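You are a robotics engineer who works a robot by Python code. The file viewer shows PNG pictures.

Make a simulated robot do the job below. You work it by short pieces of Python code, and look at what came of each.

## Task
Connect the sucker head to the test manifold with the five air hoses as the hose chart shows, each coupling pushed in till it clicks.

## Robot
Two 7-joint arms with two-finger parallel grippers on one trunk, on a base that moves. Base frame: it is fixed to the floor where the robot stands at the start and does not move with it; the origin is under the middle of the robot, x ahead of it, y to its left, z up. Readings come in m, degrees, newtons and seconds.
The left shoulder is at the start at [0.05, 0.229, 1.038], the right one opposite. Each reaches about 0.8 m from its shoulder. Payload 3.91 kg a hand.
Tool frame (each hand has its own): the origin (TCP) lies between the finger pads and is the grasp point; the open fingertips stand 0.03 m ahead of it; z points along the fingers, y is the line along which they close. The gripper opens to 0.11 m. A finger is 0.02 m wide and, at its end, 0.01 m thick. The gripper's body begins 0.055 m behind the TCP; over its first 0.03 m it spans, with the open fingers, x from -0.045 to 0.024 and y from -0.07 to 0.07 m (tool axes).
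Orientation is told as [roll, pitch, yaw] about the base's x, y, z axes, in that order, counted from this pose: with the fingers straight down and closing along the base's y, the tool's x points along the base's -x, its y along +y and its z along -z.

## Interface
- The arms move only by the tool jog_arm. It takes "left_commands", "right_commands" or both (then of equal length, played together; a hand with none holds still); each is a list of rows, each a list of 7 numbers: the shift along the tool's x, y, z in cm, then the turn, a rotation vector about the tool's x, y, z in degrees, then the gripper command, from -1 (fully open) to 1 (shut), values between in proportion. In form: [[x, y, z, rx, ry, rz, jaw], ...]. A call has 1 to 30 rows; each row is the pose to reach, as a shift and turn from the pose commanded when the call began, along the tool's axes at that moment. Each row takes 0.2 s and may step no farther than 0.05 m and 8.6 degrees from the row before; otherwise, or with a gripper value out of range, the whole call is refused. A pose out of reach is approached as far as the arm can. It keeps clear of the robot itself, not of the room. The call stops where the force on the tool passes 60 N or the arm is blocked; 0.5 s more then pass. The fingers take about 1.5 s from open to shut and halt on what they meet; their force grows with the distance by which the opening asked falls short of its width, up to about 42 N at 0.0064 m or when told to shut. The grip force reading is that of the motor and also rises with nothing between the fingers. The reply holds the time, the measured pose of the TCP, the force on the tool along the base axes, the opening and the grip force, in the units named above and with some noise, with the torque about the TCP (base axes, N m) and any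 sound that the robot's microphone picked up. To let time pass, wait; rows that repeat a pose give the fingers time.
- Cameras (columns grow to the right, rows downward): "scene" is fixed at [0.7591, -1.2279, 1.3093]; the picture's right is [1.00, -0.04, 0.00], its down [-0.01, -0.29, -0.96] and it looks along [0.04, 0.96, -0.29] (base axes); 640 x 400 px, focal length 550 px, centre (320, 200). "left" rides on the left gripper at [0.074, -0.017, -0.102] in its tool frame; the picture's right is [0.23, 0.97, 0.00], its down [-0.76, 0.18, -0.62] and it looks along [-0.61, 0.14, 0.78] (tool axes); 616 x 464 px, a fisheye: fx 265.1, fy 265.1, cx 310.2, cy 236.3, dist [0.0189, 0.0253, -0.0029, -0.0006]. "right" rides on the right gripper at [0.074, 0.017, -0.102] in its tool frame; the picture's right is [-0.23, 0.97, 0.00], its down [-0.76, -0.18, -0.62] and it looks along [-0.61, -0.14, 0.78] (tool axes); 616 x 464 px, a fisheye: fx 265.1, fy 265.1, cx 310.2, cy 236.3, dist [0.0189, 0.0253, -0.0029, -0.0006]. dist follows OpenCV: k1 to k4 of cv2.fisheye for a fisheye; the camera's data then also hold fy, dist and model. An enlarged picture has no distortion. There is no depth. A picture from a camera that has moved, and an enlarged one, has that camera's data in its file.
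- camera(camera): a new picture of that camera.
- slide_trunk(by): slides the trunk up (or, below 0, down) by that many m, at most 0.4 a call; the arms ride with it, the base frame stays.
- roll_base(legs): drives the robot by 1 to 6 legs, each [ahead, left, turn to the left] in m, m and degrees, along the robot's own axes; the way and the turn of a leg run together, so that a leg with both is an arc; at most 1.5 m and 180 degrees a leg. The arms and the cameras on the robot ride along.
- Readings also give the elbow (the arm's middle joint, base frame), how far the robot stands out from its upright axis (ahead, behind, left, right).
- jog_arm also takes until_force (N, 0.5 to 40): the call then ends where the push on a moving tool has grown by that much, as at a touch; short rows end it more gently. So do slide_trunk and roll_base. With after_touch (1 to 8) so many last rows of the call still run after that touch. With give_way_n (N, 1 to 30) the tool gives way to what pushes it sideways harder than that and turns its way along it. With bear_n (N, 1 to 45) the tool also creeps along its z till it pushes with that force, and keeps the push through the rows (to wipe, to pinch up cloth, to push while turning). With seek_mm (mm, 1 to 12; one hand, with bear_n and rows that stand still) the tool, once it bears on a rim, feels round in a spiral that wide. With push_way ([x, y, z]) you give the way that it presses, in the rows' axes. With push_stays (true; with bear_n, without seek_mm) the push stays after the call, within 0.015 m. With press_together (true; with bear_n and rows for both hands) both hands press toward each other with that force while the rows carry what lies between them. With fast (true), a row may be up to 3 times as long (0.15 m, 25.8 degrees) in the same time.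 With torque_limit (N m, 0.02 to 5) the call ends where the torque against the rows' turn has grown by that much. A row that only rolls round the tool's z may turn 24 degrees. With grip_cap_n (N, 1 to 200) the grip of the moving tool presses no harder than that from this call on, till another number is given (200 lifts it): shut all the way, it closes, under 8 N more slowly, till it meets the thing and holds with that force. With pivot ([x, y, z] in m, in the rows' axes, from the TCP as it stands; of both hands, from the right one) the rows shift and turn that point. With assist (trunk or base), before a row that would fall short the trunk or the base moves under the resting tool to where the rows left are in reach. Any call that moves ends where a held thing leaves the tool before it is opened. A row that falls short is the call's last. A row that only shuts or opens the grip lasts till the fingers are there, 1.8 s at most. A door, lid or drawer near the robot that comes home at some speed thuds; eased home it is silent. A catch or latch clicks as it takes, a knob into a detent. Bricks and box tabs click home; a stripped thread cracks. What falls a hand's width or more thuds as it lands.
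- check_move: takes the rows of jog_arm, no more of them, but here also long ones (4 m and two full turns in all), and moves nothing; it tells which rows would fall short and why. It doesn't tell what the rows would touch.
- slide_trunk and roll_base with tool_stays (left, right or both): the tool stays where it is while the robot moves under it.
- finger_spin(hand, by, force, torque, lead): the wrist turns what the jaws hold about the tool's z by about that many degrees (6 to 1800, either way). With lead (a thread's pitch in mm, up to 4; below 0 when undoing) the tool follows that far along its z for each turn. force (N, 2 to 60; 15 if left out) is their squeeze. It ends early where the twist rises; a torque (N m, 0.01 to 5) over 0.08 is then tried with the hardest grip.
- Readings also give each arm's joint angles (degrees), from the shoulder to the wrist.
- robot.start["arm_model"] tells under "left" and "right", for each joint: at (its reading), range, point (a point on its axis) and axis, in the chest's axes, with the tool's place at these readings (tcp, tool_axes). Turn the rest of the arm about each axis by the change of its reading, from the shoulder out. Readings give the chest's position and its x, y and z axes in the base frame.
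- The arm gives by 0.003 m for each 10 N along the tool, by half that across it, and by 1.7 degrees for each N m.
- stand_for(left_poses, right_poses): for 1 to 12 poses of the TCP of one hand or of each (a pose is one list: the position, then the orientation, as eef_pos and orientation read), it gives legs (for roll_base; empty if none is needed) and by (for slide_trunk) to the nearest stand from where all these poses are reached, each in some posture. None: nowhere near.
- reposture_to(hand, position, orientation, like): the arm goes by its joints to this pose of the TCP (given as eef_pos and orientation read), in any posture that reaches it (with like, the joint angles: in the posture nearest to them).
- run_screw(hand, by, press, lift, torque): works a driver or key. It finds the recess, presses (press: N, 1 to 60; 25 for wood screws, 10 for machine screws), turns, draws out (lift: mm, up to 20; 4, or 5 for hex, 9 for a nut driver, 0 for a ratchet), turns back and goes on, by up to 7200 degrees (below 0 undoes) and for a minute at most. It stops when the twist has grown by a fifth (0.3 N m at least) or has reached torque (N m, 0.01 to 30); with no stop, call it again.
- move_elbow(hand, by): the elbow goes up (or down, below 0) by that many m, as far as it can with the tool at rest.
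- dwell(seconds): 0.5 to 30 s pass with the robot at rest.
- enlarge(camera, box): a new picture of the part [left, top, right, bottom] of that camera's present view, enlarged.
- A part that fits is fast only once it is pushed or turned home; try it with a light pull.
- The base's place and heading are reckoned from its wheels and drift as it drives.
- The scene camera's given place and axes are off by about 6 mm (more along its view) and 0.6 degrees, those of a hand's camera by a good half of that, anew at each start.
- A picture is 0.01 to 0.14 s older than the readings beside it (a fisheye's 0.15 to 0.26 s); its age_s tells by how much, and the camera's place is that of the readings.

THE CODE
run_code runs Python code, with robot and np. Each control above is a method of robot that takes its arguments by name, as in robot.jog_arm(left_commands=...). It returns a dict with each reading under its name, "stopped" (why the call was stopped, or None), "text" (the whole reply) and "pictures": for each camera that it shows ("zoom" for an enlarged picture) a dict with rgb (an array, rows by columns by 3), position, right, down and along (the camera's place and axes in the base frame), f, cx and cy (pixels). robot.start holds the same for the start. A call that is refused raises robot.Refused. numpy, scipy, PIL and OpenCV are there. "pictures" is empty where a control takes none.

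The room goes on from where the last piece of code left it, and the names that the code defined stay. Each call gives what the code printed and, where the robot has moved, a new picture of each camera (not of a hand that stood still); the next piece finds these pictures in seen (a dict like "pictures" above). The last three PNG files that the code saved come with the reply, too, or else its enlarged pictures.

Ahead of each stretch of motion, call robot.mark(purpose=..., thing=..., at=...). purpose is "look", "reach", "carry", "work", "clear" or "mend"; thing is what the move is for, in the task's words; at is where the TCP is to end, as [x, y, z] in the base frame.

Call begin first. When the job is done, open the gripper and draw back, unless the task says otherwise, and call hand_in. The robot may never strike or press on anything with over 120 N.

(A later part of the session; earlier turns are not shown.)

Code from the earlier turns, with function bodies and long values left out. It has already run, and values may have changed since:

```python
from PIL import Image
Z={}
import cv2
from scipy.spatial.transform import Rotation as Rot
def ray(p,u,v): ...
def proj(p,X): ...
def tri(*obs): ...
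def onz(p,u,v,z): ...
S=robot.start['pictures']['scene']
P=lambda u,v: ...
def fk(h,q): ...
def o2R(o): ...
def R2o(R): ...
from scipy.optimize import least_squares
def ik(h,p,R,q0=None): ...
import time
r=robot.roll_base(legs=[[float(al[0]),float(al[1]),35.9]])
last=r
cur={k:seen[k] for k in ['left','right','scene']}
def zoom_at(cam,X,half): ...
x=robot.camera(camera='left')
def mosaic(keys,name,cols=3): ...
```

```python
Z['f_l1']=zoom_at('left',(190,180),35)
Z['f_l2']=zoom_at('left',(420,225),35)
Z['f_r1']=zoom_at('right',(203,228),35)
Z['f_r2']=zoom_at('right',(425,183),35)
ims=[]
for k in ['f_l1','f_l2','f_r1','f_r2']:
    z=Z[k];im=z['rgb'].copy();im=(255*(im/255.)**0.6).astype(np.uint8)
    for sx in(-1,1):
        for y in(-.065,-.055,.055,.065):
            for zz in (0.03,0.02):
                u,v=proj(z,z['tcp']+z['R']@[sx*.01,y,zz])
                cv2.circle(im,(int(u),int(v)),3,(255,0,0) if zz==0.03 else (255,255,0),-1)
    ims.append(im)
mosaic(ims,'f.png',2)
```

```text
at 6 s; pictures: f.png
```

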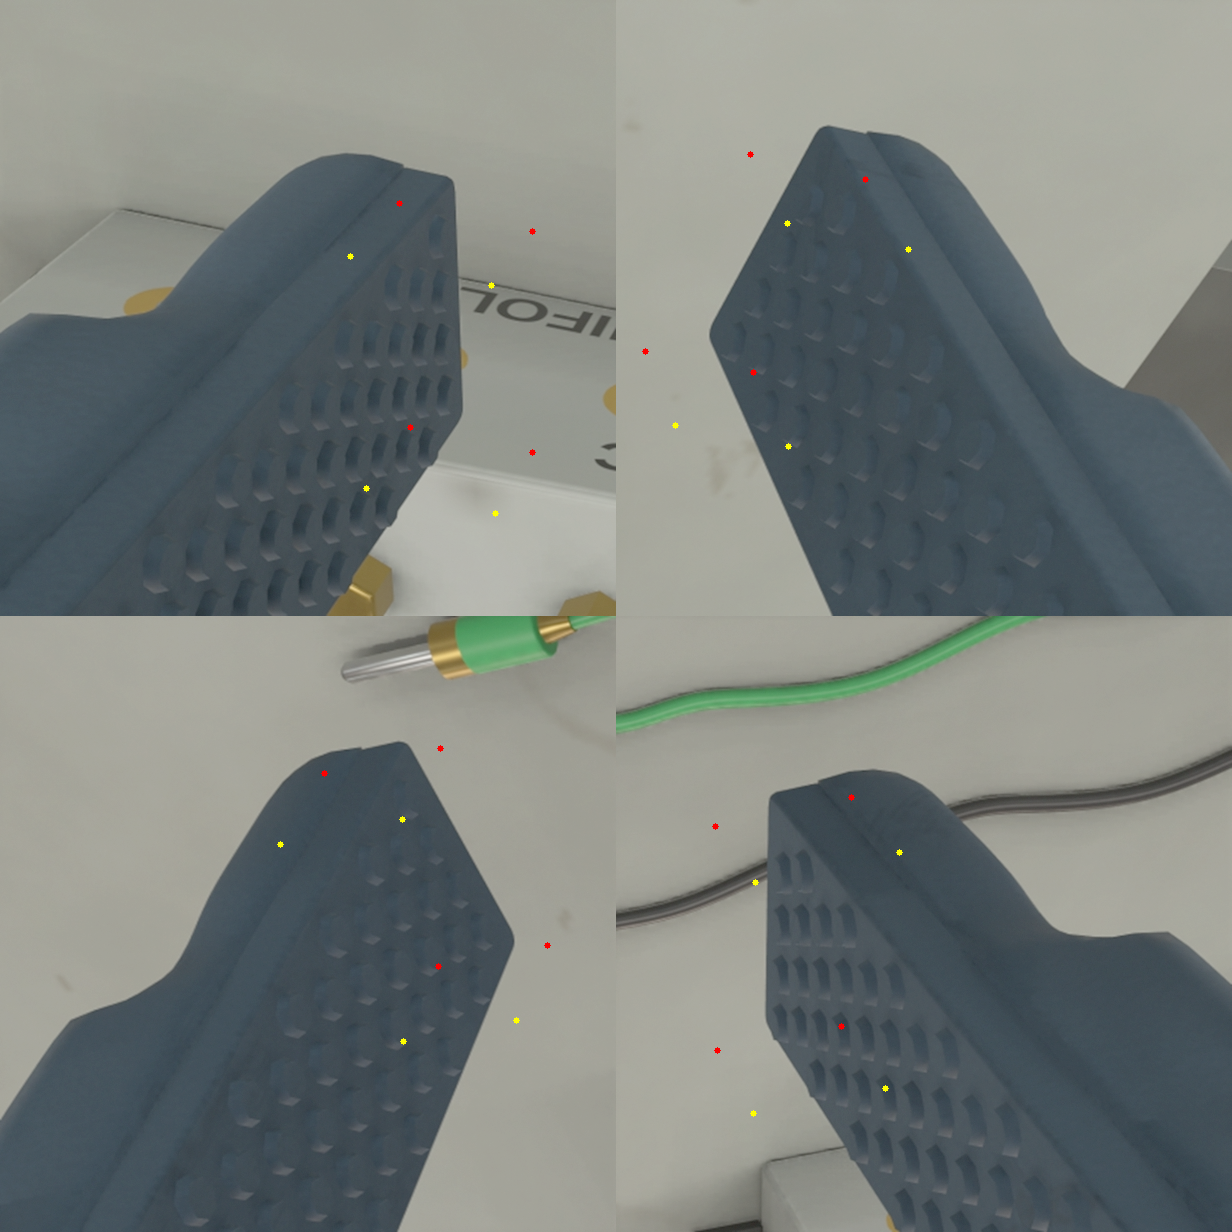

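```python
def mountR(h):
    s=1 if h=='left' else -1
    al=np.array([-0.6075,0.141*s,0.7817]);al/=np.linalg.norm(al)
    ri=np.array([0.141*s,0.6075,0]);ri/=np.linalg.norm(ri)
    return np.c_[ri,np.cross(al,ri),al]
MT={'left':np.array([0.0738,-0.0171,-0.1022]),'right':np.array([0.0738,0.0171,-0.1022])}
def camR(p):
    M=np.c_[p['right'],p['down'],p['along']];U,_,Vt=np.linalg.svd(M);return U@Vt
def tool_of(p,h):
    R=camR(p)@mountR(h).T;return np.array(p['position'])-R@MT[h],R
for h in ['left','right']:
    for rr,pp in [(robot.start,robot.start['pictures'][h]),(last,cur[h])]:
        t,R=tool_of(pp,h);print(h,t-rr[h+'_eef_pos'],R2o(R),rr[h+'_orientation'])
def rings(z):
    im=z['rgb'];hsv=cv2.cvtColor(cv2.GaussianBlur(im,(0,0),0.8),cv2.COLOR_RGB2HSV)
    m=((hsv[...,0]>=13)&(hsv[...,0]<=30)&(hsv[...,1]>95)&(hsv[...,2]>45)).astype(np.uint8)
    cs,hi=cv2.findContours(m,cv2.RETR_CCOMP,cv2.CHAIN_APPROX_NONE);out=[]
    for c,hh in zip(cs,hi[0] if hi is not None else []):
        if hh[3]==-1 and hh[2]!=-1 and len(c)>30:
            e=cv2.fitEllipse(c);A=np.pi*e[1][0]*e[1][1]/4
            if abs(cv2.contourArea(c)/A-1)<0.03: out.append((round(e[0][0]+.5,1),round(e[0][1]+.5,1),round(e[1][0],1),round(e[1][1],1)))
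    return sorted(out)
for k in ['man','head','r1','a_rh','a_lm','a_lh','a_rm']: print(k,rings(Z[k]))
```

```text
left [-0.0001 -0.0005 -0.0002] [ 0.0191 -0.0406  0.061 ] [0.0, 0.0, 0.0]
left [-0.0016 -0.0004 -0.0006] [-0.1016  0.1015 36.3458] [0.0, -0.1, 36.2]
right [0.0009 0.0002 0.0012] [0.0534 0.0449 0.0338] [0.1, 0.0, 0.0]
right [-0.0023 -0.0002 -0.0001] [ 0.0506 -0.0588 36.0565] [0.0, 0.0, 36.2]
man [(118.5, 159.4, 21.5, 38.7), (177.8, 180.6, 22.8, 39.3), (240.0, 203.0, 24.0, 40.2), (305.4, 226.3, 25.2, 41.7), (374.1, 250.9, 26.5, 42.5), (595.4, 330.4, 31.2, 46.7)]
head [(134.2, 168.0, 24.2, 36.2), (200.1, 191.6, 25.7, 37.3), (269.9, 216.8, 27.3, 38.3), (343.8, 243.2, 28.9, 39.5), (422.6, 271.3, 30.7, 41.1)]
r1 [(388.8, 89.4, 11.7, 21.1), (434.0, 72.5, 12.2, 24.7), (484.8, 53.5, 12.4, 28.5)]
a_rh [(97.1, 313.2, 25.9, 43.4), (199.3, 294.2, 26.8, 43.6), (304.0, 274.9, 27.7, 44.0), (411.6, 255.0, 28.3, 44.5), (522.0, 234.5, 28.8, 45.7)]
a_lm [(152.3, 257.0, 34.0, 72.2), (326.2, 291.3, 33.8, 69.0), (494.2, 324.7, 33.4, 66.6)]
a_lh [(65.0, 280.4, 14.4, 77.9), (196.4, 306.4, 15.6, 70.4), (322.7, 331.4, 16.0, 65.0), (444.0, 355.4, 16.4, 60.6), (560.6, 378.2, 17.2, 55.8)]
a_rm [(165.8, 347.9, 53.5, 123.8), (435.2, 298.0, 52.2, 132.1)]
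at 6 s; pictures: none, as the robot has not moved
```

```python
for h in ['left','right']:
    for i in range(4):
        p=robot.camera(camera=h)['pictures'][h];t,R=tool_of(p,h);print(h,p['position'],t,R2o(R))
x=robot.check_move(left_commands=[[0,0,0,0,0,0,-1]]);print(x)
Image.fromarray(np.zeros((8,8,3),np.uint8)).save('n.png')
```

```text
left [0.5935 0.3048 1.2435] [0.6428 0.3621 1.1411] [-0.1016  0.1015 36.3458]
left [0.5935 0.3048 1.2435] [0.6428 0.3621 1.1411] [-0.1016  0.1015 36.3458]
left [0.5935 0.3048 1.2435] [0.6428 0.3621 1.1411] [-0.1016  0.1015 36.3458]
left [0.5935 0.3048 1.2435] [0.6428 0.3621 1.1411] [-0.1016  0.1015 36.3458]
right [ 0.7124 -0.0761  1.2894] [ 0.7822 -0.0464  1.1873] [ 0.0506 -0.0588 36.0565]
right [ 0.7124 -0.0761  1.2894] [ 0.7822 -0.0464  1.1873] [ 0.0506 -0.0588 36.0565]
right [ 0.7124 -0.0761  1.2894] [ 0.7822 -0.0464  1.1873] [ 0.0506 -0.0588 36.0565]
right [ 0.7124 -0.0761  1.2894] [ 0.7822 -0.0464  1.1873] [ 0.0506 -0.0588 36.0565]
{'stopped': None, 'text': 'every row is in reach', 'every row is in reach': '', 'pictures': {}}
at 6 s; pictures: scene, n.png
```

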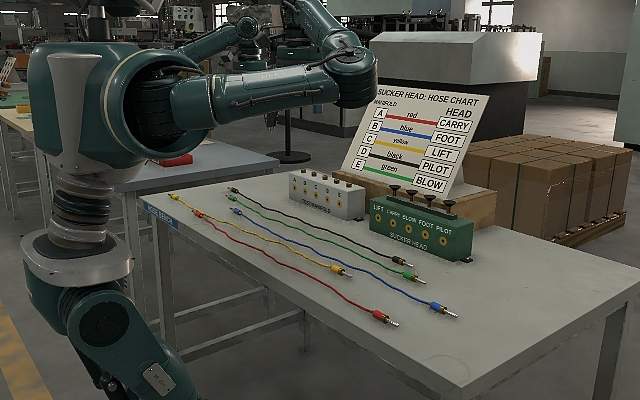

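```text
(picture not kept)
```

```python
VIEWS={};OBS=[];FOBS=[]
def addview(vid,h,pic,rd,epoch=1):
    t,R=tool_of(pic,h);t2=np.array(rd[h+'_eef_pos']);R2=o2R(rd[h+'_orientation'])
    VIEWS[vid]=dict(h=h,t=(t+t2)/2,R=Rot.from_matrix([R,R2]).mean().as_matrix(),epoch=epoch)
def cray(z,u,v): return camR(z).T@ray(z,u,v)[1]
def addobs(vid,z,name,u,v,sig=0.0006):
    z=Z[z] if isinstance(z,str) else z
    OBS.append((vid,name,cray(z,u,v),sig))
addview('l0','left',robot.start['pictures']['left'],robot.start,0);addview('r0','right',robot.start['pictures']['right'],robot.start,0)
addview('l1','left',cur['left'],last);addview('r1','right',cur['right'],last)
MAN=list('ABCDE');HEAD=['LIFT','CARRY','BLOW','FOOT','PILOT']
for vid,k,names in [('S','man',MAN+['LIFT']),('S','head',HEAD),('r0','r1','CBA'),('r1','a_rh',HEAD[::-1]),('l1','a_lm','CBA'),('l1','a_lh',HEAD[::-1]),('r1','a_rm','BA')]:
    for n,e in zip(names,rings(Z[k])): addobs(vid,k,n,e[0],e[1],0.0002 if vid=='S' else 0.0005)
man_obs=[('S','far',dict(rLt=(224,246),bLt=(453,231),gLt=(427,153),kLt=(441,107),rLj=(289,283),bLj=(526,266),gLj=(494,183),kLj=(505,134),yLt=(81,148),yLj=(144,176))),
('l0','l1',dict(rLt=(468,240),rLj=(92,408))),('l0','l2',dict(bLt=(463,266),bLj=(130,382))),('l0','l3',dict(gLt=(269,288),kLt=(502,333),gLj=(62,353),kLj=(290,393),s1=(186,452),s2=(296,463))),('l0','l4',dict(yLt=(389,429),yLj=(203,520))),
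('r0','r2',dict(rLt=(527,440),bLt=(465,551))),
('S','near1',dict(kRt=(541,186),kRj=(414,134),gRt=(619,284),gRj=(478,225),yRt=(187,244),yRj=(60,190))),
('l1','a_lk',dict(gLt=(320,237),gLj=(59,173),kLt=(489,504),kLj=(258,451),s1=(104,497),s2=(207,608))),('l1','a_lb',dict(bLt=(508,392),bLj=(98,275))),('l1','a_lh',dict(kRj=(149,48))),
('r1','a_rk',dict(gLt=(338,245),gLj=(105,300),kLt=(499,355),kLj=(274,403),s1=(113,485),s2=(205,521))),
('r1','a_rn',dict(yRt=(296,148),yRj=(499,82),gRt=(98,506),gRj=(269,466),kRt=(343,566),kRj=(513,529)))]
for vid,k,d in man_obs:
    for n,(u,v) in d.items(): addobs(vid,k,n,u,v,0.0005 if vid=='S' else 0.0012)
# finger pad corners: (hand, sx, sy, opening, ray)
for h,k,sy,c1,c2 in [('left','f_l1',-1,(454,177),(463,412)),('left','f_l2',1,(822-616,125),(708-616,335)),('right','f_r1',-1,(407,740-616),(516,940-616)),('right','f_r2',1,(770-616,792-616),(765-616,1022-616))]:
    FOBS.append((h,1,sy,0.11,cray(Z[k],*c1)));FOBS.append((h,-1,sy,0.11,cray(Z[k],*c2)))
rv=lambda w:Rot.from_rotvec(w).as_matrix()
BA={}
def run_ba(verbose=True):
    vids=list(VIEWS);lms=sorted({o[1] for o in OBS if o[1] not in MAN+HEAD})
    P={'cl':np.zeros(6),'cr':np.zeros(6),'cs':np.zeros(6),'odo':np.zeros(3),'sock':np.array([.812,.374,.847,1.036,.068,.847,.628,.628,.055]),'fin':np.array([0,.01,.002,.028])}
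    for v in vids:P['v'+v]=np.zeros(6)
    def campose(P,vid):
        if vid=='S':
            c=P['cs'];R=camR(S)@rv(c[3:]);t=S['position']+camR(S)@c[:3];ep=0
        else:
            V=VIEWS[vid];h=V['h'];c=P['c'+h[0]];d=P['v'+vid];Rt=rv(d[3:])@V['R'];t=V['t']+d[:3]+Rt@(MT[h]+c[:3]);R=Rt@mountR(h)@rv(c[3:]);ep=V['epoch']
        if ep==0:
            o=P['odo'];Q=rv([0,0,o[2]]);c0=np.array([.38,-.16,0]);t=Q@(t-c0)+c0+[o[0],o[1],0];R=Q@R
        return t,R
    for n in lms:
        o=[x for x in OBS if x[1]==n][-1];t,R=campose(P,o[0]);d=R@o[2];P['L'+n]=t+d*(.81-t[2])/d[2]
    for k in P:
        if k in BA:P[k]=BA[k].copy()
    keys=list(P);idx=np.cumsum([0]+[len(P[k]) for k in keys])
    un=lambda x:{k:x[idx[i]:idx[i+1]] for i,k in enumerate(keys)}
    def f(x,det=False):
        P=un(x);res=[];cp={v:campose(P,v) for v in vids+['S']};SK=socks(P);D=[]
        for vid,n,d,s in OBS:
            t,R=cp[vid];X=SK[n] if n in SK else P['L'+n];e=R.T@(X-t);e=(e/np.linalg.norm(e)-d)/s;res.append(e);D.append((vid,n,np.linalg.norm(e)))
        F=P['fin']
        for h,sx,sy,op,d in FOBS:
            c=P['c'+h[0]];X=np.array([F[0]+sx*F[1],sy*(op/2+F[2]),F[3]]);e=(mountR(h)@rv(c[3:])).T@(X-MT[h]-c[:3]);e=(e/np.linalg.norm(e)-d)/0.0015;res.append(e);D.append((h,'fin',np.linalg.norm(e)))
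        if det:return D
        for k in['cl','cr']:res.append(P[k]/np.r_[[.003]*3,[.006]*3])
        res.append(P['cs']/np.r_[.006,.006,.012,[.01]*3]);res.append(P['odo']/[.01,.01,.015])
        for v in vids:res.append(P['v'+v]/np.r_[[.0006]*3,[.0013]*3])
        s=P['sock'];res.append([(s[2]-s[5])/.001,(s[6]-s[7])/.01]);res.append((F-[0,.01,.001,.03])/[.0005,.001,.003,.003])
        return np.concatenate(res)
    r=least_squares(f,np.concatenate([P[k] for k in keys]),x_scale=0.001,loss='soft_l1',f_scale=2,max_nfev=25)
    BA.update({k:v.copy() for k,v in un(r.x).items()})
    sd=un(np.sqrt(np.diag(np.linalg.pinv(r.jac.T@r.jac))))
    if verbose:
        print('cost',r.cost,len(OBS),[(a,b,round(c,1)) for a,b,c in f(r.x,True) if c>2.5])
        for k in['cl','cr','cs','odo','fin','sock']:print(k,(BA[k]*1000).round(1),'+-',(sd[k]*1000).round(1))
def socks(P=BA):
    s=P['sock'];o={}
    for names,c,a in[(MAN,s[:3],s[6]),(HEAD,s[3:6],s[7])]:
        for i,n in enumerate(names):o[n]=c+(2-i)*s[8]*np.array([-np.sin(a),np.cos(a),0])
    return o
t0=time.time();run_ba();print(time.time()-t0)
for k in BA:
    if k[0]=='L':print(k,BA[k])
```

```text
cost 15.024221767792302 80 []
cl [-4.1  1.9  4.1  2.2 -0.6  2.3] +- [1.4 0.4 2.  4.1 1.9 1.5]
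cr [ 1.  -0.7 -0.1 -3.3  5.9  7.2] +- [1.4 0.5 2.  3.  1.6 1.3]
cs [ 0.3 -4.4  2.5  2.5  4.4 -9.3] +- [3.9 3.9 3.9 2.5 2.3 3. ]
odo [11.2 -6.4  0.2] +- [1.6 1.4 2.3]
fin [ 0.1 10.   2.9 29.1] +- [0.5 0.2 1.1 2.4]
sock [ 831.3  375.1  851.9 1055.    69.6  851.8  632.   631.8   54.9] +- [1.7 1.5 2.5 2.1 1.2 2.6 2.5 2.1 0.1]
3.1056885719299316
LbLj [0.6105 0.3103 0.8146]
LbLt [0.5704 0.365  0.8161]
LgLj [0.5802 0.453  0.8146]
LgLt [0.5399 0.5065 0.816 ]
LgRj [ 1.0047 -0.1211  0.8152]
LgRt [ 1.0458 -0.1754  0.8155]
LkLj [0.5765 0.5466 0.8149]
LkLt [0.5364 0.5999 0.8163]
LkRj [ 0.9955 -0.0316  0.8156]
LkRt [ 1.0358 -0.0861  0.8157]
LrLj [0.5012 0.2846 0.8151]
LrLt [0.4621 0.3389 0.817 ]
Ls1 [0.6145 0.5351 0.8069]
Ls2 [0.6093 0.5835 0.807 ]
LyLj [0.3955 0.4677 0.8145]
LyLt [0.3524 0.5194 0.8151]
LyRj [ 0.848  -0.0847  0.8151]
LyRt [ 0.8917 -0.1373  0.8155]
at 6 s; pictures: none, as the robot has not moved
```

```python
HS=['left','right']
cmd={h:np.r_[VIEWS[h[0]+'1']['t'],R2o(VIEWS[h[0]+'1']['R'])] for h in HS}
jawc={h:-1. for h in HS}
J=lambda w:float(np.clip(1-2*w/0.11,-1,1))
TILT=-25.;AOFF=0.013
LOG=[]
def rows_for(h,poses,jaws):
    p0=cmd[h][:3];Rc=o2R(cmd[h][3:]);out=[]
    for q,j in zip(poses,jaws):
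        out.append([float(x) for x in np.r_[Rc.T@(q[:3]-p0)*100,Rot.from_matrix(Rc.T@o2R(q[3:])).as_rotvec(degrees=True),j]])
    return out
from scipy.special import comb
def bez(ctrl,s):
    n=len(ctrl)-1;return sum(comb(n,i)*(s**i*(1-s)**(n-i))[:,None]*np.array(c) for i,c in enumerate(ctrl))
def plan(ctrls,vl=0.04,va=7.5,nmin=2):
    # ctrls: hand -> Bezier control poses after the present one; eased, both hands in step
    D={};s=np.linspace(0,1,400);L=0
    for h,c in ctrls.items():
        Q=bez([cmd[h]]+list(c),s);Rs=Rot.from_euler('xyz',Q[:,3:],degrees=True)
        d=np.maximum(np.linalg.norm(np.diff(Q[:,:3],axis=0),axis=1)/vl,np.degrees((Rs[1:]*Rs[:-1].inv()).magnitude())/va)+1e-9
        D[h]=np.r_[0,np.cumsum(d)];L=max(L,D[h][-1])
    n=max(nmin,int(np.ceil(L)))
    while True:
        i=np.arange(n);w=np.minimum(1,np.minimum((i+1)/2.5,(n-i)/3.))
        if w.sum()>=L:break
        n+=1
    fr=np.cumsum(w)/w.sum()
    return {h:bez([cmd[h]]+list(c),np.interp(fr*D[h][-1],D[h],s)) for h,c in ctrls.items()}
def show(r,hs=HS):
    print('t',r['time_s'],'stopped:',r['stopped'])
    for h in hs:
        print(' ',h,r[h+'_eef_pos'],r[h+'_orientation'],'err',((np.array(r[h+'_eef_pos'])-cmd[h][:3])*1000).round(1),(np.array(r[h+'_orientation'])-cmd[h][3:]).round(1),'F',r[h+'_ft_force'],'M',r[h+'_moment'],'open',r[h+'_opening'],r[h+'_gripper_force'],'q',r[h+'_joint angles'])
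    known=('time_s','left_','right_','trunk','robot x','stands','chest')
    for l in r['text'].split('\n'):
        if not l.startswith(known) or 'mean' in l:print('  >>',l)
def go(P,jaws=None,check=False,quiet=False,**kw):
    global last
    args={};JJ={}
    for h,poses in P.items():
        j=(jaws or {}).get(h,jawc[h]);JJ[h]=[j]*len(poses) if np.isscalar(j) else list(j)
        args[h+'_commands']=rows_for(h,poses,JJ[h])
    if check:
        c=robot.check_move(**args)
        if 'every row is in reach' not in c['text']:
            print('CHECK',c['text']);raise RuntimeError('not in reach')
    r=robot.jog_arm(**args,**kw);last=r
    for h,poses in P.items():
        jawc[h]=JJ[h][-1]
        cmd[h]=np.array(poses[-1],float) if not(r['stopped'] or 'bear_n' in kw or 'give_way_n' in kw) else np.r_[r[h+'_eef_pos'],r[h+'_orientation']]
    for k,v in r['pictures'].items():cur[k]=v
    LOG.append(({h:cmd[h].copy() for h in HS},{k:v for k,v in r.items() if k!='pictures'}))
    if not quiet:show(r,list(P))
    return r
def gpose(c,yaw,dz=0.):
    a=np.array([np.cos(np.radians(yaw)),np.sin(np.radians(yaw)),0])
    return np.r_[np.array(c)-AOFF*a+[0,0,0.0239+dz],0,TILT,yaw]
def cpl(n):
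    j,t=BA['L'+n+'j'],BA['L'+n+'t'];a=(t-j)/np.linalg.norm(t-j)
    return (j+t)/2-0.011*a,np.degrees(np.arctan2(a[1],a[0]))
G={'left':gpose(*cpl('kL'),dz=0.035),'right':gpose(*cpl('kR'),dz=0.035)}
up=np.array([0,0,1.,0,0,0])
P=plan({h:[G[h]+0.10*up,G[h]] for h in HS});print(len(P['left']),G)
robot.mark(purpose='reach',thing='black air hose, both couplings',at=(G['left'][:3]-[0,0,.035]).tolist())
r=go(P,{h:J(0.042) for h in HS},check=True);print(r['pictures'].keys(),r['chest position'])
```

```text
15 {'left': array([  0.5709,   0.554 ,   0.8743,   0.    , -25.    , 126.9592]), 'right': array([  1.0014,  -0.0395,   0.8746,   0.    , -25.    , -53.5822])}
t 9.2 stopped: None
  left [0.5706, 0.5529, 0.8728] [-0.1, -25.2, 126.7] err [-0.3 -1.1 -1.5] [-0.1 -0.2 -0.3] F [-0.9, -0.5, -0.2] M [0.02, 0.03, 0.02] open 0.0419 0.0 q [69.4, 40.9, -79.8, 50.9, 55.1, -83.1, 104.5]
  right [1.0028, -0.0393, 0.875] [-0.1, -24.9, -53.5] err [1.4 0.2 0.4] [-0.1  0.1  0.1] F [0.0, 0.7, 0.1] M [0.0, -0.04, -0.02] open 0.0415 0.2 q [79.3, 25.4, -100.7, 62.0, -111.0, 87.9, -49.1]
  >> left joints allow a turn about the tool's z of: [280.0, -70.0]
  >> right joints allow a turn about the tool's z of: [230.0, -120.0]
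dict_keys([]) [0.3859, -0.1623, 1.1978]
at 9 s; pictures: scene, right, left
```

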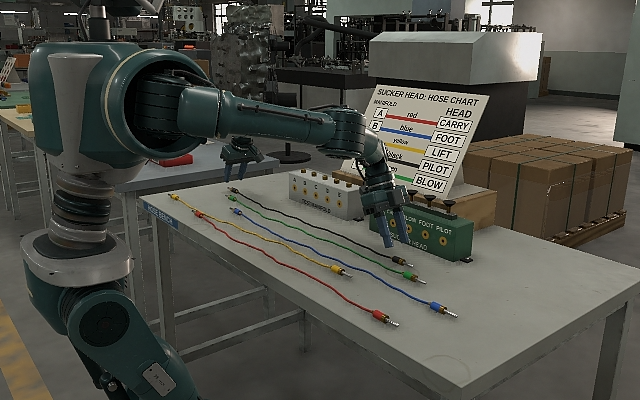

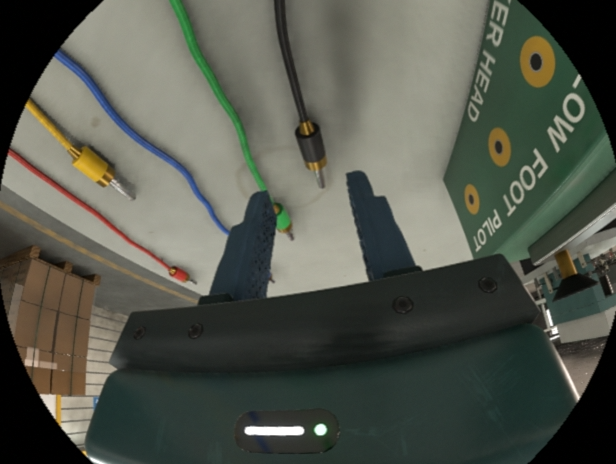

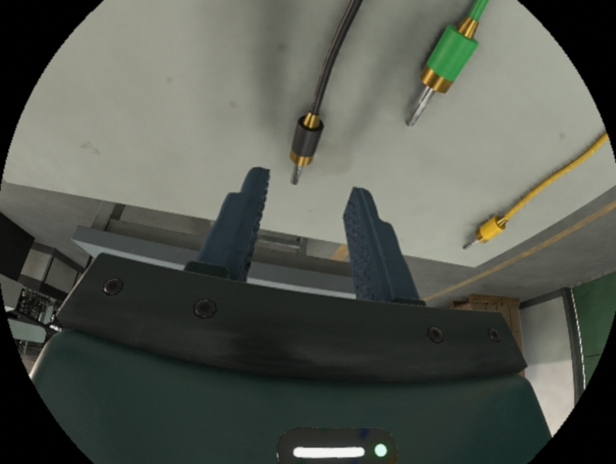

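```python
def refresh(hs=HS):
    for h in hs:cur[h]=robot.camera(camera=h)['pictures'][h]
def corr(z,t=None,R=None,h=None):
    h=h or z['cam'];o=dict(z)
    if h=='scene':
        c=BA['cs'];Rc=camR(S)@rv(c[3:]);p=S['position']+camR(S)@c[:3];od=BA['odo'];Q=rv([0,0,od[2]]);c0=np.array([.38,-.16,0]);p=Q@(p-c0)+c0+[od[0],od[1],0];Rc=Q@Rc
    else:
        if t is None:
            t,R=tool_of(z,h)
            if 'tcp' in z:t=(t+z['tcp'])/2;R=Rot.from_matrix([R,z['R']]).mean().as_matrix()
        c=BA['c'+h[0]];p=t+R@(MT[h]+c[:3]);Rc=R@mountR(h)@rv(c[3:])
    o.update(position=p,right=Rc[:,0],down=Rc[:,1],along=Rc[:,2]);return o
PROF=[(-0.023,0.003),(-0.015,0.009),(0.007,0.009),(0.015,0.009),(0.0425,0.0035),(0.045,0.0005)]
def draw_cpl(im,z,c,a,col=(0,255,255)):
    e1=np.cross(a,[0.1,0.2,1]);e1/=np.linalg.norm(e1);e2=np.cross(a,e1);ph=np.linspace(0,2*np.pi,40)[:,None]
    for s,rad in PROF:
        uv=proj(z,c+s*a+rad*(np.cos(ph)*e1+np.sin(ph)*e2))-.5
        cv2.polylines(im,[np.round(uv*16).astype(np.int32)],True,col,1,cv2.LINE_AA,4)
    return im
dirv=lambda yaw:np.array([np.cos(np.radians(yaw)),np.sin(np.radians(yaw)),0])
cur.update(seen)
addview('l2','left',cur['left'],last);addview('r2','right',cur['right'],last)
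Z['b_l']=zoom_at('left',(308,160),62);Z['b_r']=zoom_at('right',(310,165),62)
Z['b_lg']=zoom_at('left',(440,75),58);Z['b_ry']=zoom_at('right',(100,172),40)
Z['b_rs']=zoom_at('right',(485,170),48);Z['b_rs2']=zoom_at('right',(537,62),28);Z['b_ly']=zoom_at('left',(487,232),30)
ims=[]
for k,n in [('b_l','kL'),('b_r','kR'),('b_lg','gL'),('b_ry','yR')]:
    c,y=cpl(n);ims.append(draw_cpl(Z[k]['rgb'].copy(),corr(Z[k]),c,dirv(y)))
mosaic(ims,'m.png',2)
mosaic(['b_rs','b_rs2','b_ly'],'m2.png')
for k in['b_rs','b_rs2']:print(rings(Z[k]),[proj(corr(Z[k]),socks()[n]) for n in HEAD[2:]])
```

```text
[(172.0, 476.3, 71.8, 125.8), (356.2, 226.7, 133.0, 188.9)] [array([ 682.2548, -251.0928]), array([301.6984, 280.2401]), array([136.9837, 510.2147])]
[(264.8, 487.2, 112.5, 227.8)] [array([209.9515, 543.1476]), array([ 34.4657, 788.1609]), array([-41.4891, 894.209 ])]
at 9 s; pictures: m.png, m2.png
```

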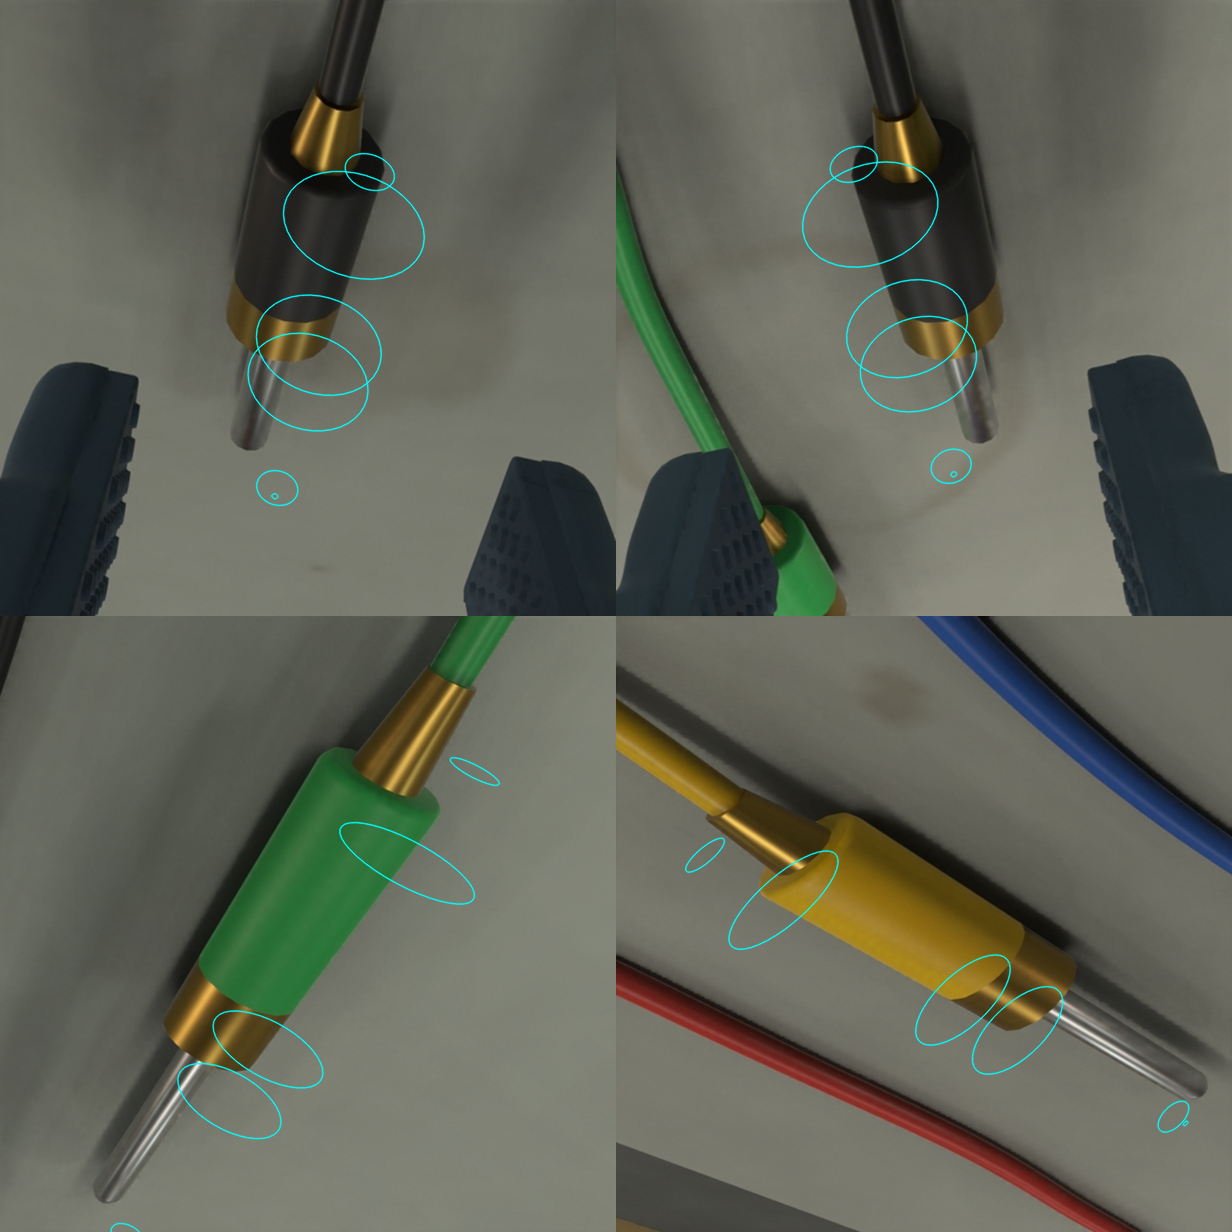

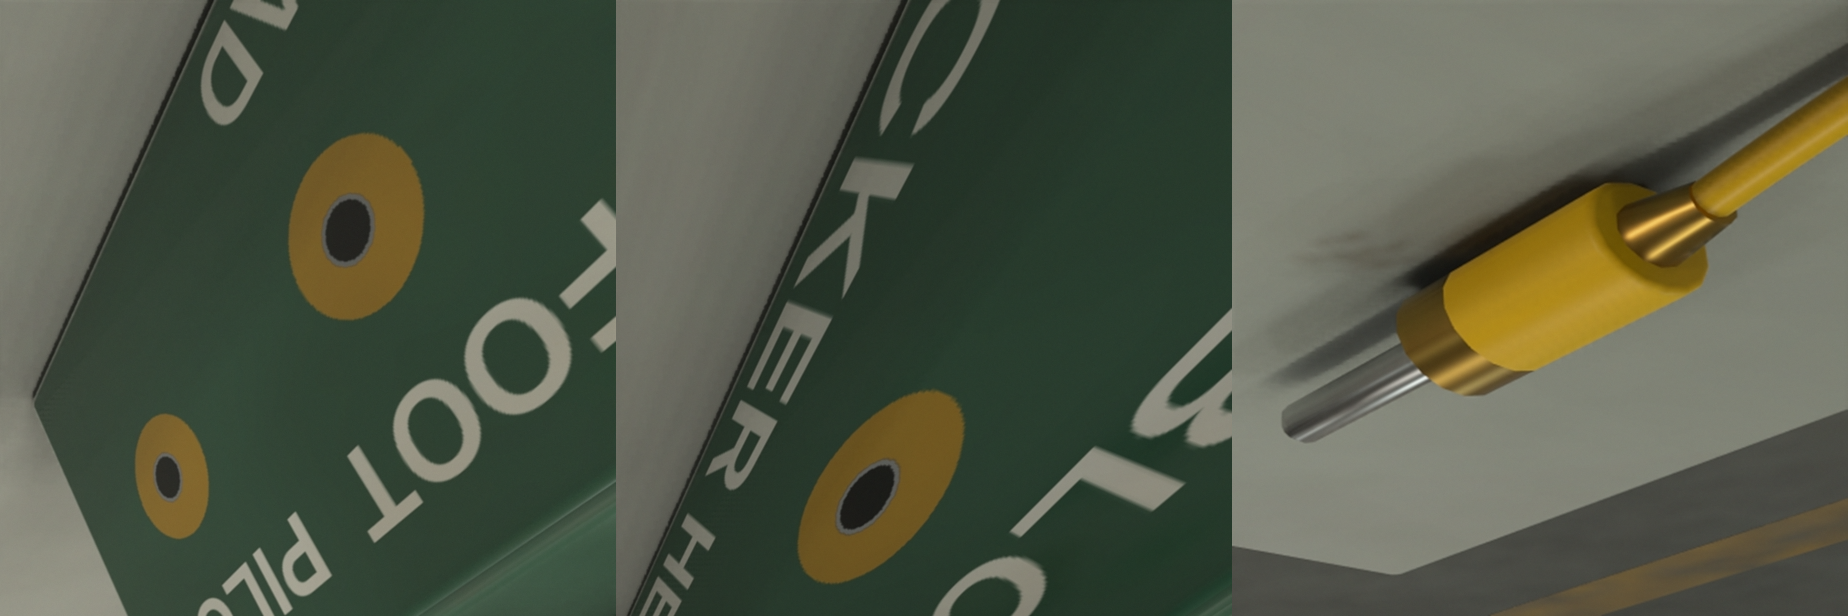

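```python
def rings(z):
    im=z['rgb'];hsv=cv2.cvtColor(cv2.GaussianBlur(im,(0,0),0.8),cv2.COLOR_RGB2HSV)
    m=((hsv[...,0]>=13)&(hsv[...,0]<=30)&(hsv[...,1]>95)&(hsv[...,2]>45)).astype(np.uint8)
    cs,hi=cv2.findContours(m,cv2.RETR_CCOMP,cv2.CHAIN_APPROX_NONE);out=[]
    for c,hh in zip(cs,hi[0] if hi is not None else []):
        if hh[3]!=-1 and len(c)>30:
            e=cv2.fitEllipse(c);A=np.pi*e[1][0]*e[1][1]/4
            if abs(cv2.contourArea(c)/A-1)<0.015 and e[1][0]>12: out.append((round(e[0][0]+.5,1),round(e[0][1]+.5,1),round(e[1][0],1),round(e[1][1],1)))
    return sorted(out)
print(rings(Z['b_rs']),rings(Z['b_rs2']))
for k,names in[('b_rs',['PILOT','FOOT']),('b_rs2',['BLOW'])]:
    for n,e in zip(names,rings(Z[k])):addobs('r2',k,n,e[0],e[1],0.0007)
for vid,k,d in [('l2','b_l',dict(kLj=(340,92),kLt=(249,437))),('r2','b_r',dict(kRj=(896-616,106),kRt=(981-616,430))),('l2','b_lg',dict(gLj=(453,677-616),gLt=(106,1195-616))),('r2','b_ry',dict(yRj=(725-616,804-616),yRt=(1199-616,1087-616))),('l2','b_ly',dict(yLj=(1714-1232,202),yLt=(1294-1232,427)))]:
    for n,(u,v) in d.items():addobs(vid,k,n,u,v,0.002)
for h,k,sy,op,c1,c2 in [('left','b_l',-1,.042,(139,376),None),('left','b_l',1,.042,(514,456),(464,589)),('right','b_r',-1,.042,(731-616,448),(779-616,576)),('right','b_r',1,.042,(1088-616,369),None)]:
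    FOBS.append((h,1,sy,op,cray(Z[k],*c1)))
    if c2:FOBS.append((h,-1,sy,op,cray(Z[k],*c2)))
run_ba()
for k in BA:
    if k[0] in'Lv':print(k,BA[k])
```

```text
[(167.9, 477.3, 29.4, 50.4), (348.3, 230.3, 52.7, 75.3)] [(251.7, 496.9, 44.3, 89.7)]
cost 36.66455953888777 93 []
cl [-7.2  2.6  9.3 -0.5 -2.   1.7] +- [0.6 0.3 1.5 2.3 1.6 1.2]
cr [-2.4 -1.1  4.7 -4.2  4.6  6.6] +- [0.5 0.2 1.5 1.6 1.3 1.1]
cs [  3.3   2.7  -3.    2.9   6.2 -10.7] +- [3.5 2.9 2.6 1.7 2.1 1.7]
odo [ 9.9 -4.9  0.7] +- [1.5 1.1 2. ]
fin [-0.5  9.6  0.7 28.9] +- [0.5 0.1 0.2 1.6]
sock [ 835.8  378.1  844.8 1060.5   71.   845.   631.5  631.2   55.2] +- [0.5 0.5 1.8 0.6 0.5 1.7 2.1 1.4 0.1]
vl0 [ 0.0003  0.0003 -0.0006 -0.0008 -0.0003  0.0002]
vr0 [-0.0003 -0.0003  0.      0.0001 -0.0004  0.0001]
vl1 [-0.0001 -0.0002 -0.0005  0.0003  0.0011 -0.0011]
vr1 [ 0.0003 -0.0002 -0.0003 -0.0001  0.0001 -0.0001]
LbLj [0.6141 0.3129 0.8071]
LbLt [0.5737 0.3679 0.8085]
LgLj [0.5835 0.4567 0.8069]
LgLt [0.5431 0.5106 0.8077]
LgRj [ 1.0098 -0.1206  0.808 ]
LgRt [ 1.0511 -0.1753  0.8083]
LkLj [0.5797 0.5503 0.8075]
LkLt [0.5397 0.6049 0.8076]
LkRj [ 1.0013 -0.0302  0.808 ]
LkRt [ 1.0413 -0.0847  0.8077]
LrLj [0.504  0.2869 0.8073]
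LrLt [0.4646 0.3415 0.8094]
Ls1 [0.6181 0.5391 0.7993]
Ls2 [0.6128 0.5879 0.7992]
LyLj [0.3977 0.4709 0.8068]
LyLt [0.3543 0.5232 0.8069]
LyRj [ 0.8525 -0.0842  0.8077]
LyRt [ 0.8961 -0.1365  0.8077]
vl2 [-0.0002  0.0005  0.0022  0.0003  0.0003  0.0001]
vr2 [ 0.     -0.      0.0003 -0.0004  0.0004  0.0004]
at 9 s; pictures: none, as the robot has not moved
```

```python
def run_ba(verbose=True):
    vids=list(VIEWS);lms=sorted({o[1] for o in OBS if o[1] not in MAN+HEAD})
    P={k:BA[k] for k in['cl','cr','cs','odo','sock','fin']}
    for v in vids:P['v'+v]=np.zeros(6)
    CS=camR(S);MR={h:mountR(h) for h in HS}
    def campose(P,vid):
        if vid=='S':
            c=P['cs'];R=CS@rv(c[3:]);t=S['position']+CS@c[:3];ep=0
        else:
            V=VIEWS[vid];h=V['h'];c=P['c'+h[0]];d=P['v'+vid];Rt=rv(d[3:])@V['R'];t=V['t']+d[:3]+Rt@(MT[h]+c[:3]);R=Rt@MR[h]@rv(c[3:]);ep=V['epoch']
        if ep==0:
            o=P['odo'];Q=rv([0,0,o[2]]);c0=np.array([.38,-.16,0]);t=Q@(t-c0)+c0+[o[0],o[1],0];R=Q@R
        return t,R
    for n in lms:
        o=[x for x in OBS if x[1]==n][-1];t,R=campose(P,o[0]);d=R@o[2];P['L'+n]=t+d*(.805-t[2])/d[2]
    for k in P:
        if k in BA:P[k]=BA[k].copy()
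    keys=list(P);idx=np.cumsum([0]+[len(P[k]) for k in keys])
    un=lambda x:{k:x[idx[i]:idx[i+1]] for i,k in enumerate(keys)}
    def f(x,det=False):
        P=un(x);res=[];cp={v:campose(P,v) for v in vids+['S']};SK=socks(P);D=[]
        for vid,n,d,s in OBS:
            t,R=cp[vid];X=SK[n] if n in SK else P['L'+n];e=R.T@(X-t);e=(e/np.linalg.norm(e)-d)/s;res.append(e)
            if det:D.append((vid,n,np.linalg.norm(e)))
        F=P['fin'];RC={h:MR[h]@rv(P['c'+h[0]][3:]) for h in HS}
        for h,sx,sy,op,d in FOBS:
            c=P['c'+h[0]];X=np.array([F[0]+sx*F[1],sy*(op/2+F[2]),F[3]]);e=RC[h].T@(X-MT[h]-c[:3]);e=(e/np.linalg.norm(e)-d)/0.0015;res.append(e)
            if det:D.append((h,'fin',np.linalg.norm(e)))
        if det:return D
        for h in HS:
            c=P['c'+h[0]];res.append(MR[h].T@c[:3]/[.003,.003,.01]);res.append(c[3:]/.006)
        res.append(P['cs']/np.r_[.006,.006,.02,[.01]*3]);res.append(P['odo']/[.01,.01,.015])
        for v in vids:res.append(P['v'+v]/np.r_[[.0006]*3,[.0013]*3])
        s=P['sock'];res.append([(s[2]-s[5])/.001,(s[6]-s[7])/.01]);res.append((F-[0,.01,.001,.03])/[.0005,.001,.003,.002])
        return np.concatenate(res)
    r=least_squares(f,np.concatenate([P[k] for k in keys]),x_scale=0.001,loss='soft_l1',f_scale=2,max_nfev=15)
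    BA.update({k:v.copy() for k,v in un(r.x).items()})
    sd=un(np.sqrt(np.diag(np.linalg.pinv(r.jac.T@r.jac))))
    if verbose:
        print('cost',r.cost,len(OBS),[(a,b,round(float(c),1)) for a,b,c in f(r.x,True) if c>2.5])
        for k in['cl','cr','cs','odo','fin','sock']:print(k,(BA[k]*1000).round(1),'+-',(sd[k]*1000).round(1))
run_ba()
for k in BA:
    if k[0] in'Lv':print(k,BA[k])
def vpose(vid):
    V=VIEWS[vid];d=BA['v'+vid];return V['t']+d[:3],rv(d[3:])@V['R']
ims=[]
for k,n,v in [('b_l','kL','l2'),('b_r','kR','r2'),('b_lg','gL','l2'),('b_ry','yR','r2')]:
    c,y=cpl(n);ims.append(draw_cpl(Z[k]['rgb'].copy(),corr(Z[k],*vpose(v)),c,dirv(y)))
mosaic(ims,'m.png',2)
```

```text
cost 29.677680429889726 93 []
cl [-7.1  2.6 10.5 -0.4 -2.   1.7] +- [0.6 0.3 1.3 2.3 1.6 1.2]
cr [-2.2 -1.1  5.9 -4.2  4.5  6.5] +- [0.5 0.2 1.2 1.6 1.3 1.1]
cs [  3.4   3.7  -3.6   2.7   6.2 -10.6] +- [3.5 2.8 2.6 1.7 2.1 1.7]
odo [ 9.8 -4.9  0.6] +- [1.5 1.1 2. ]
fin [-0.4  9.6  0.7 30.1] +- [0.4 0.1 0.2 1.3]
sock [ 835.8  378.2  843.4 1060.6   70.9  843.6  631.5  631.2   55.2] +- [0.5 0.5 1.5 0.6 0.5 1.5 2.1 1.4 0.1]
vl0 [ 0.0003  0.0003 -0.0007 -0.0008 -0.0003  0.0002]
vr0 [-0.0003 -0.0003  0.      0.0001 -0.0004  0.    ]
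vl1 [-0.0002 -0.0001 -0.0004  0.0004  0.001  -0.0011]
vr1 [ 0.0003 -0.0003 -0.0002 -0.0001  0.0001 -0.0001]
LbLj [0.614  0.3129 0.8057]
LbLt [0.5735 0.368  0.8071]
LgLj [0.5833 0.4569 0.8055]
LgLt [0.543  0.5108 0.8063]
LgRj [ 1.01   -0.1209  0.8067]
LgRt [ 1.0513 -0.1755  0.807 ]
LkLj [0.5796 0.5505 0.8061]
LkLt [0.5395 0.6051 0.8062]
LkRj [ 1.0015 -0.0304  0.8067]
LkRt [ 1.0415 -0.085   0.8063]
LrLj [0.5038 0.2869 0.8059]
LrLt [0.4644 0.3415 0.8081]
Ls1 [0.618  0.5393 0.7978]
Ls2 [0.6128 0.5881 0.7978]
LyLj [0.3974 0.4711 0.8053]
LyLt [0.354  0.5234 0.8055]
LyRj [ 0.8525 -0.0845  0.8064]
LyRt [ 0.8962 -0.1367  0.8064]
vl2 [-0.0001  0.0003  0.002   0.0002  0.0003  0.0001]
vr2 [-0.0001  0.0002  0.0002 -0.0004  0.0005  0.0005]
at 9 s; pictures: m.png
```

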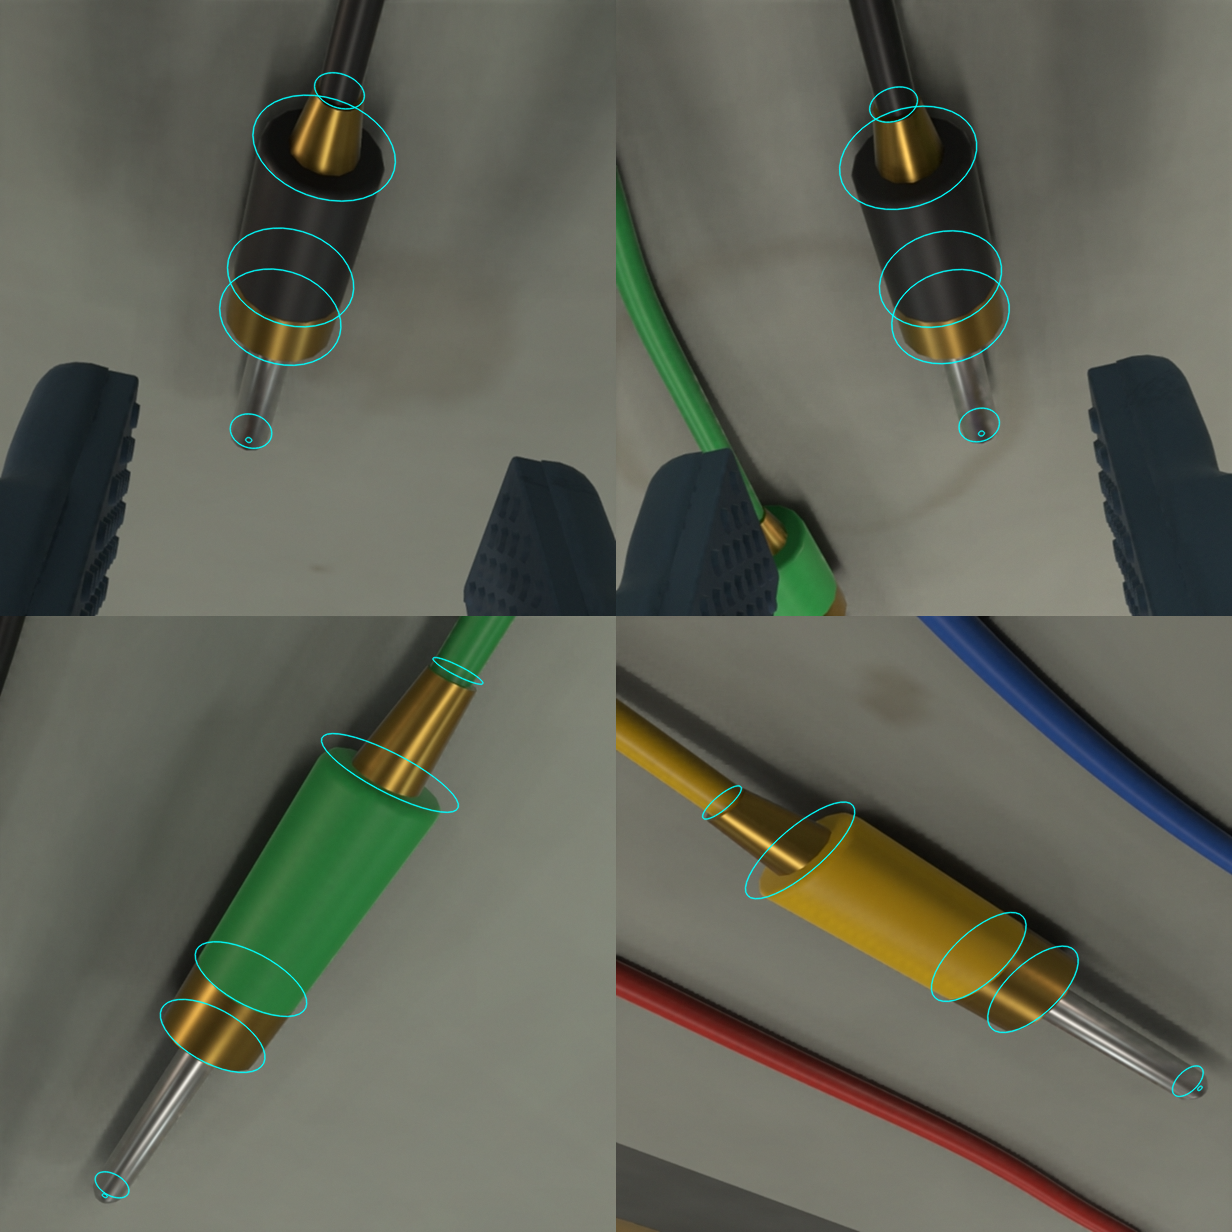

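```python
PROF=[(-0.0225,0.003),(-0.0135,0.008),(0.007,0.008),(0.015,0.008),(0.0425,0.0032),(0.045,0.0005)]
G={'left':gpose(*cpl('kL'),dz=0.0003),'right':gpose(*cpl('kR'),dz=0.0003)};print(G)
P=plan({h:[G[h]+0.02*up,G[h]] for h in HS},vl=0.015);print(len(P['left']))
robot.mark(purpose='reach',thing='black air hose, both couplings',at=G['left'][:3].tolist())
r=go(P)
refresh()
ims=[]
for h,n in[('left','kL'),('right','kR')]:
    Z['c_'+h]=z=zoom_at(h,(310,215),50);c,y=cpl(n);ims.append(draw_cpl(z['rgb'].copy(),corr(z),c,dirv(y)))
mosaic(ims,'m.png',2)
z=zoom_at('scene',(400,253),32);Image.fromarray(z['rgb']).save('s.png')
```

```text
{'left': array([  0.5738,   0.5584,   0.8303,   0.    , -25.    , 126.269 ]), 'right': array([  1.0073,  -0.0383,   0.8308,   0.    , -25.    , -53.7421])}
5
t 10.5 stopped: None
  left [0.5748, 0.5583, 0.8326] [0.0, -25.2, 126.2] err [ 1.  -0.1  2.3] [ 0.  -0.2 -0.1] F [-0.2, -0.9, 3.3] M [-0.01, -0.01, 0.0] open 0.0419 0.4 q [66.0, 35.7, -79.3, 40.9, 54.1, -76.8, 101.8]
  right [1.0092, -0.0379, 0.8313] [0.1, -24.7, -53.4] err [1.9 0.4 0.5] [0.1 0.3 0.3] F [-1.0, 0.6, 2.5] M [0.04, -0.04, -0.03] open 0.0415 0.2 q [74.9, 21.8, -101.6, 53.9, -112.2, 82.7, -51.3]
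  >> left joints allow a turn about the tool's z of: [270.0, -70.0]
  >> right joints allow a turn about the tool's z of: [230.0, -120.0]
at 11 s; pictures: scene, right, left, m.png, s.png
```

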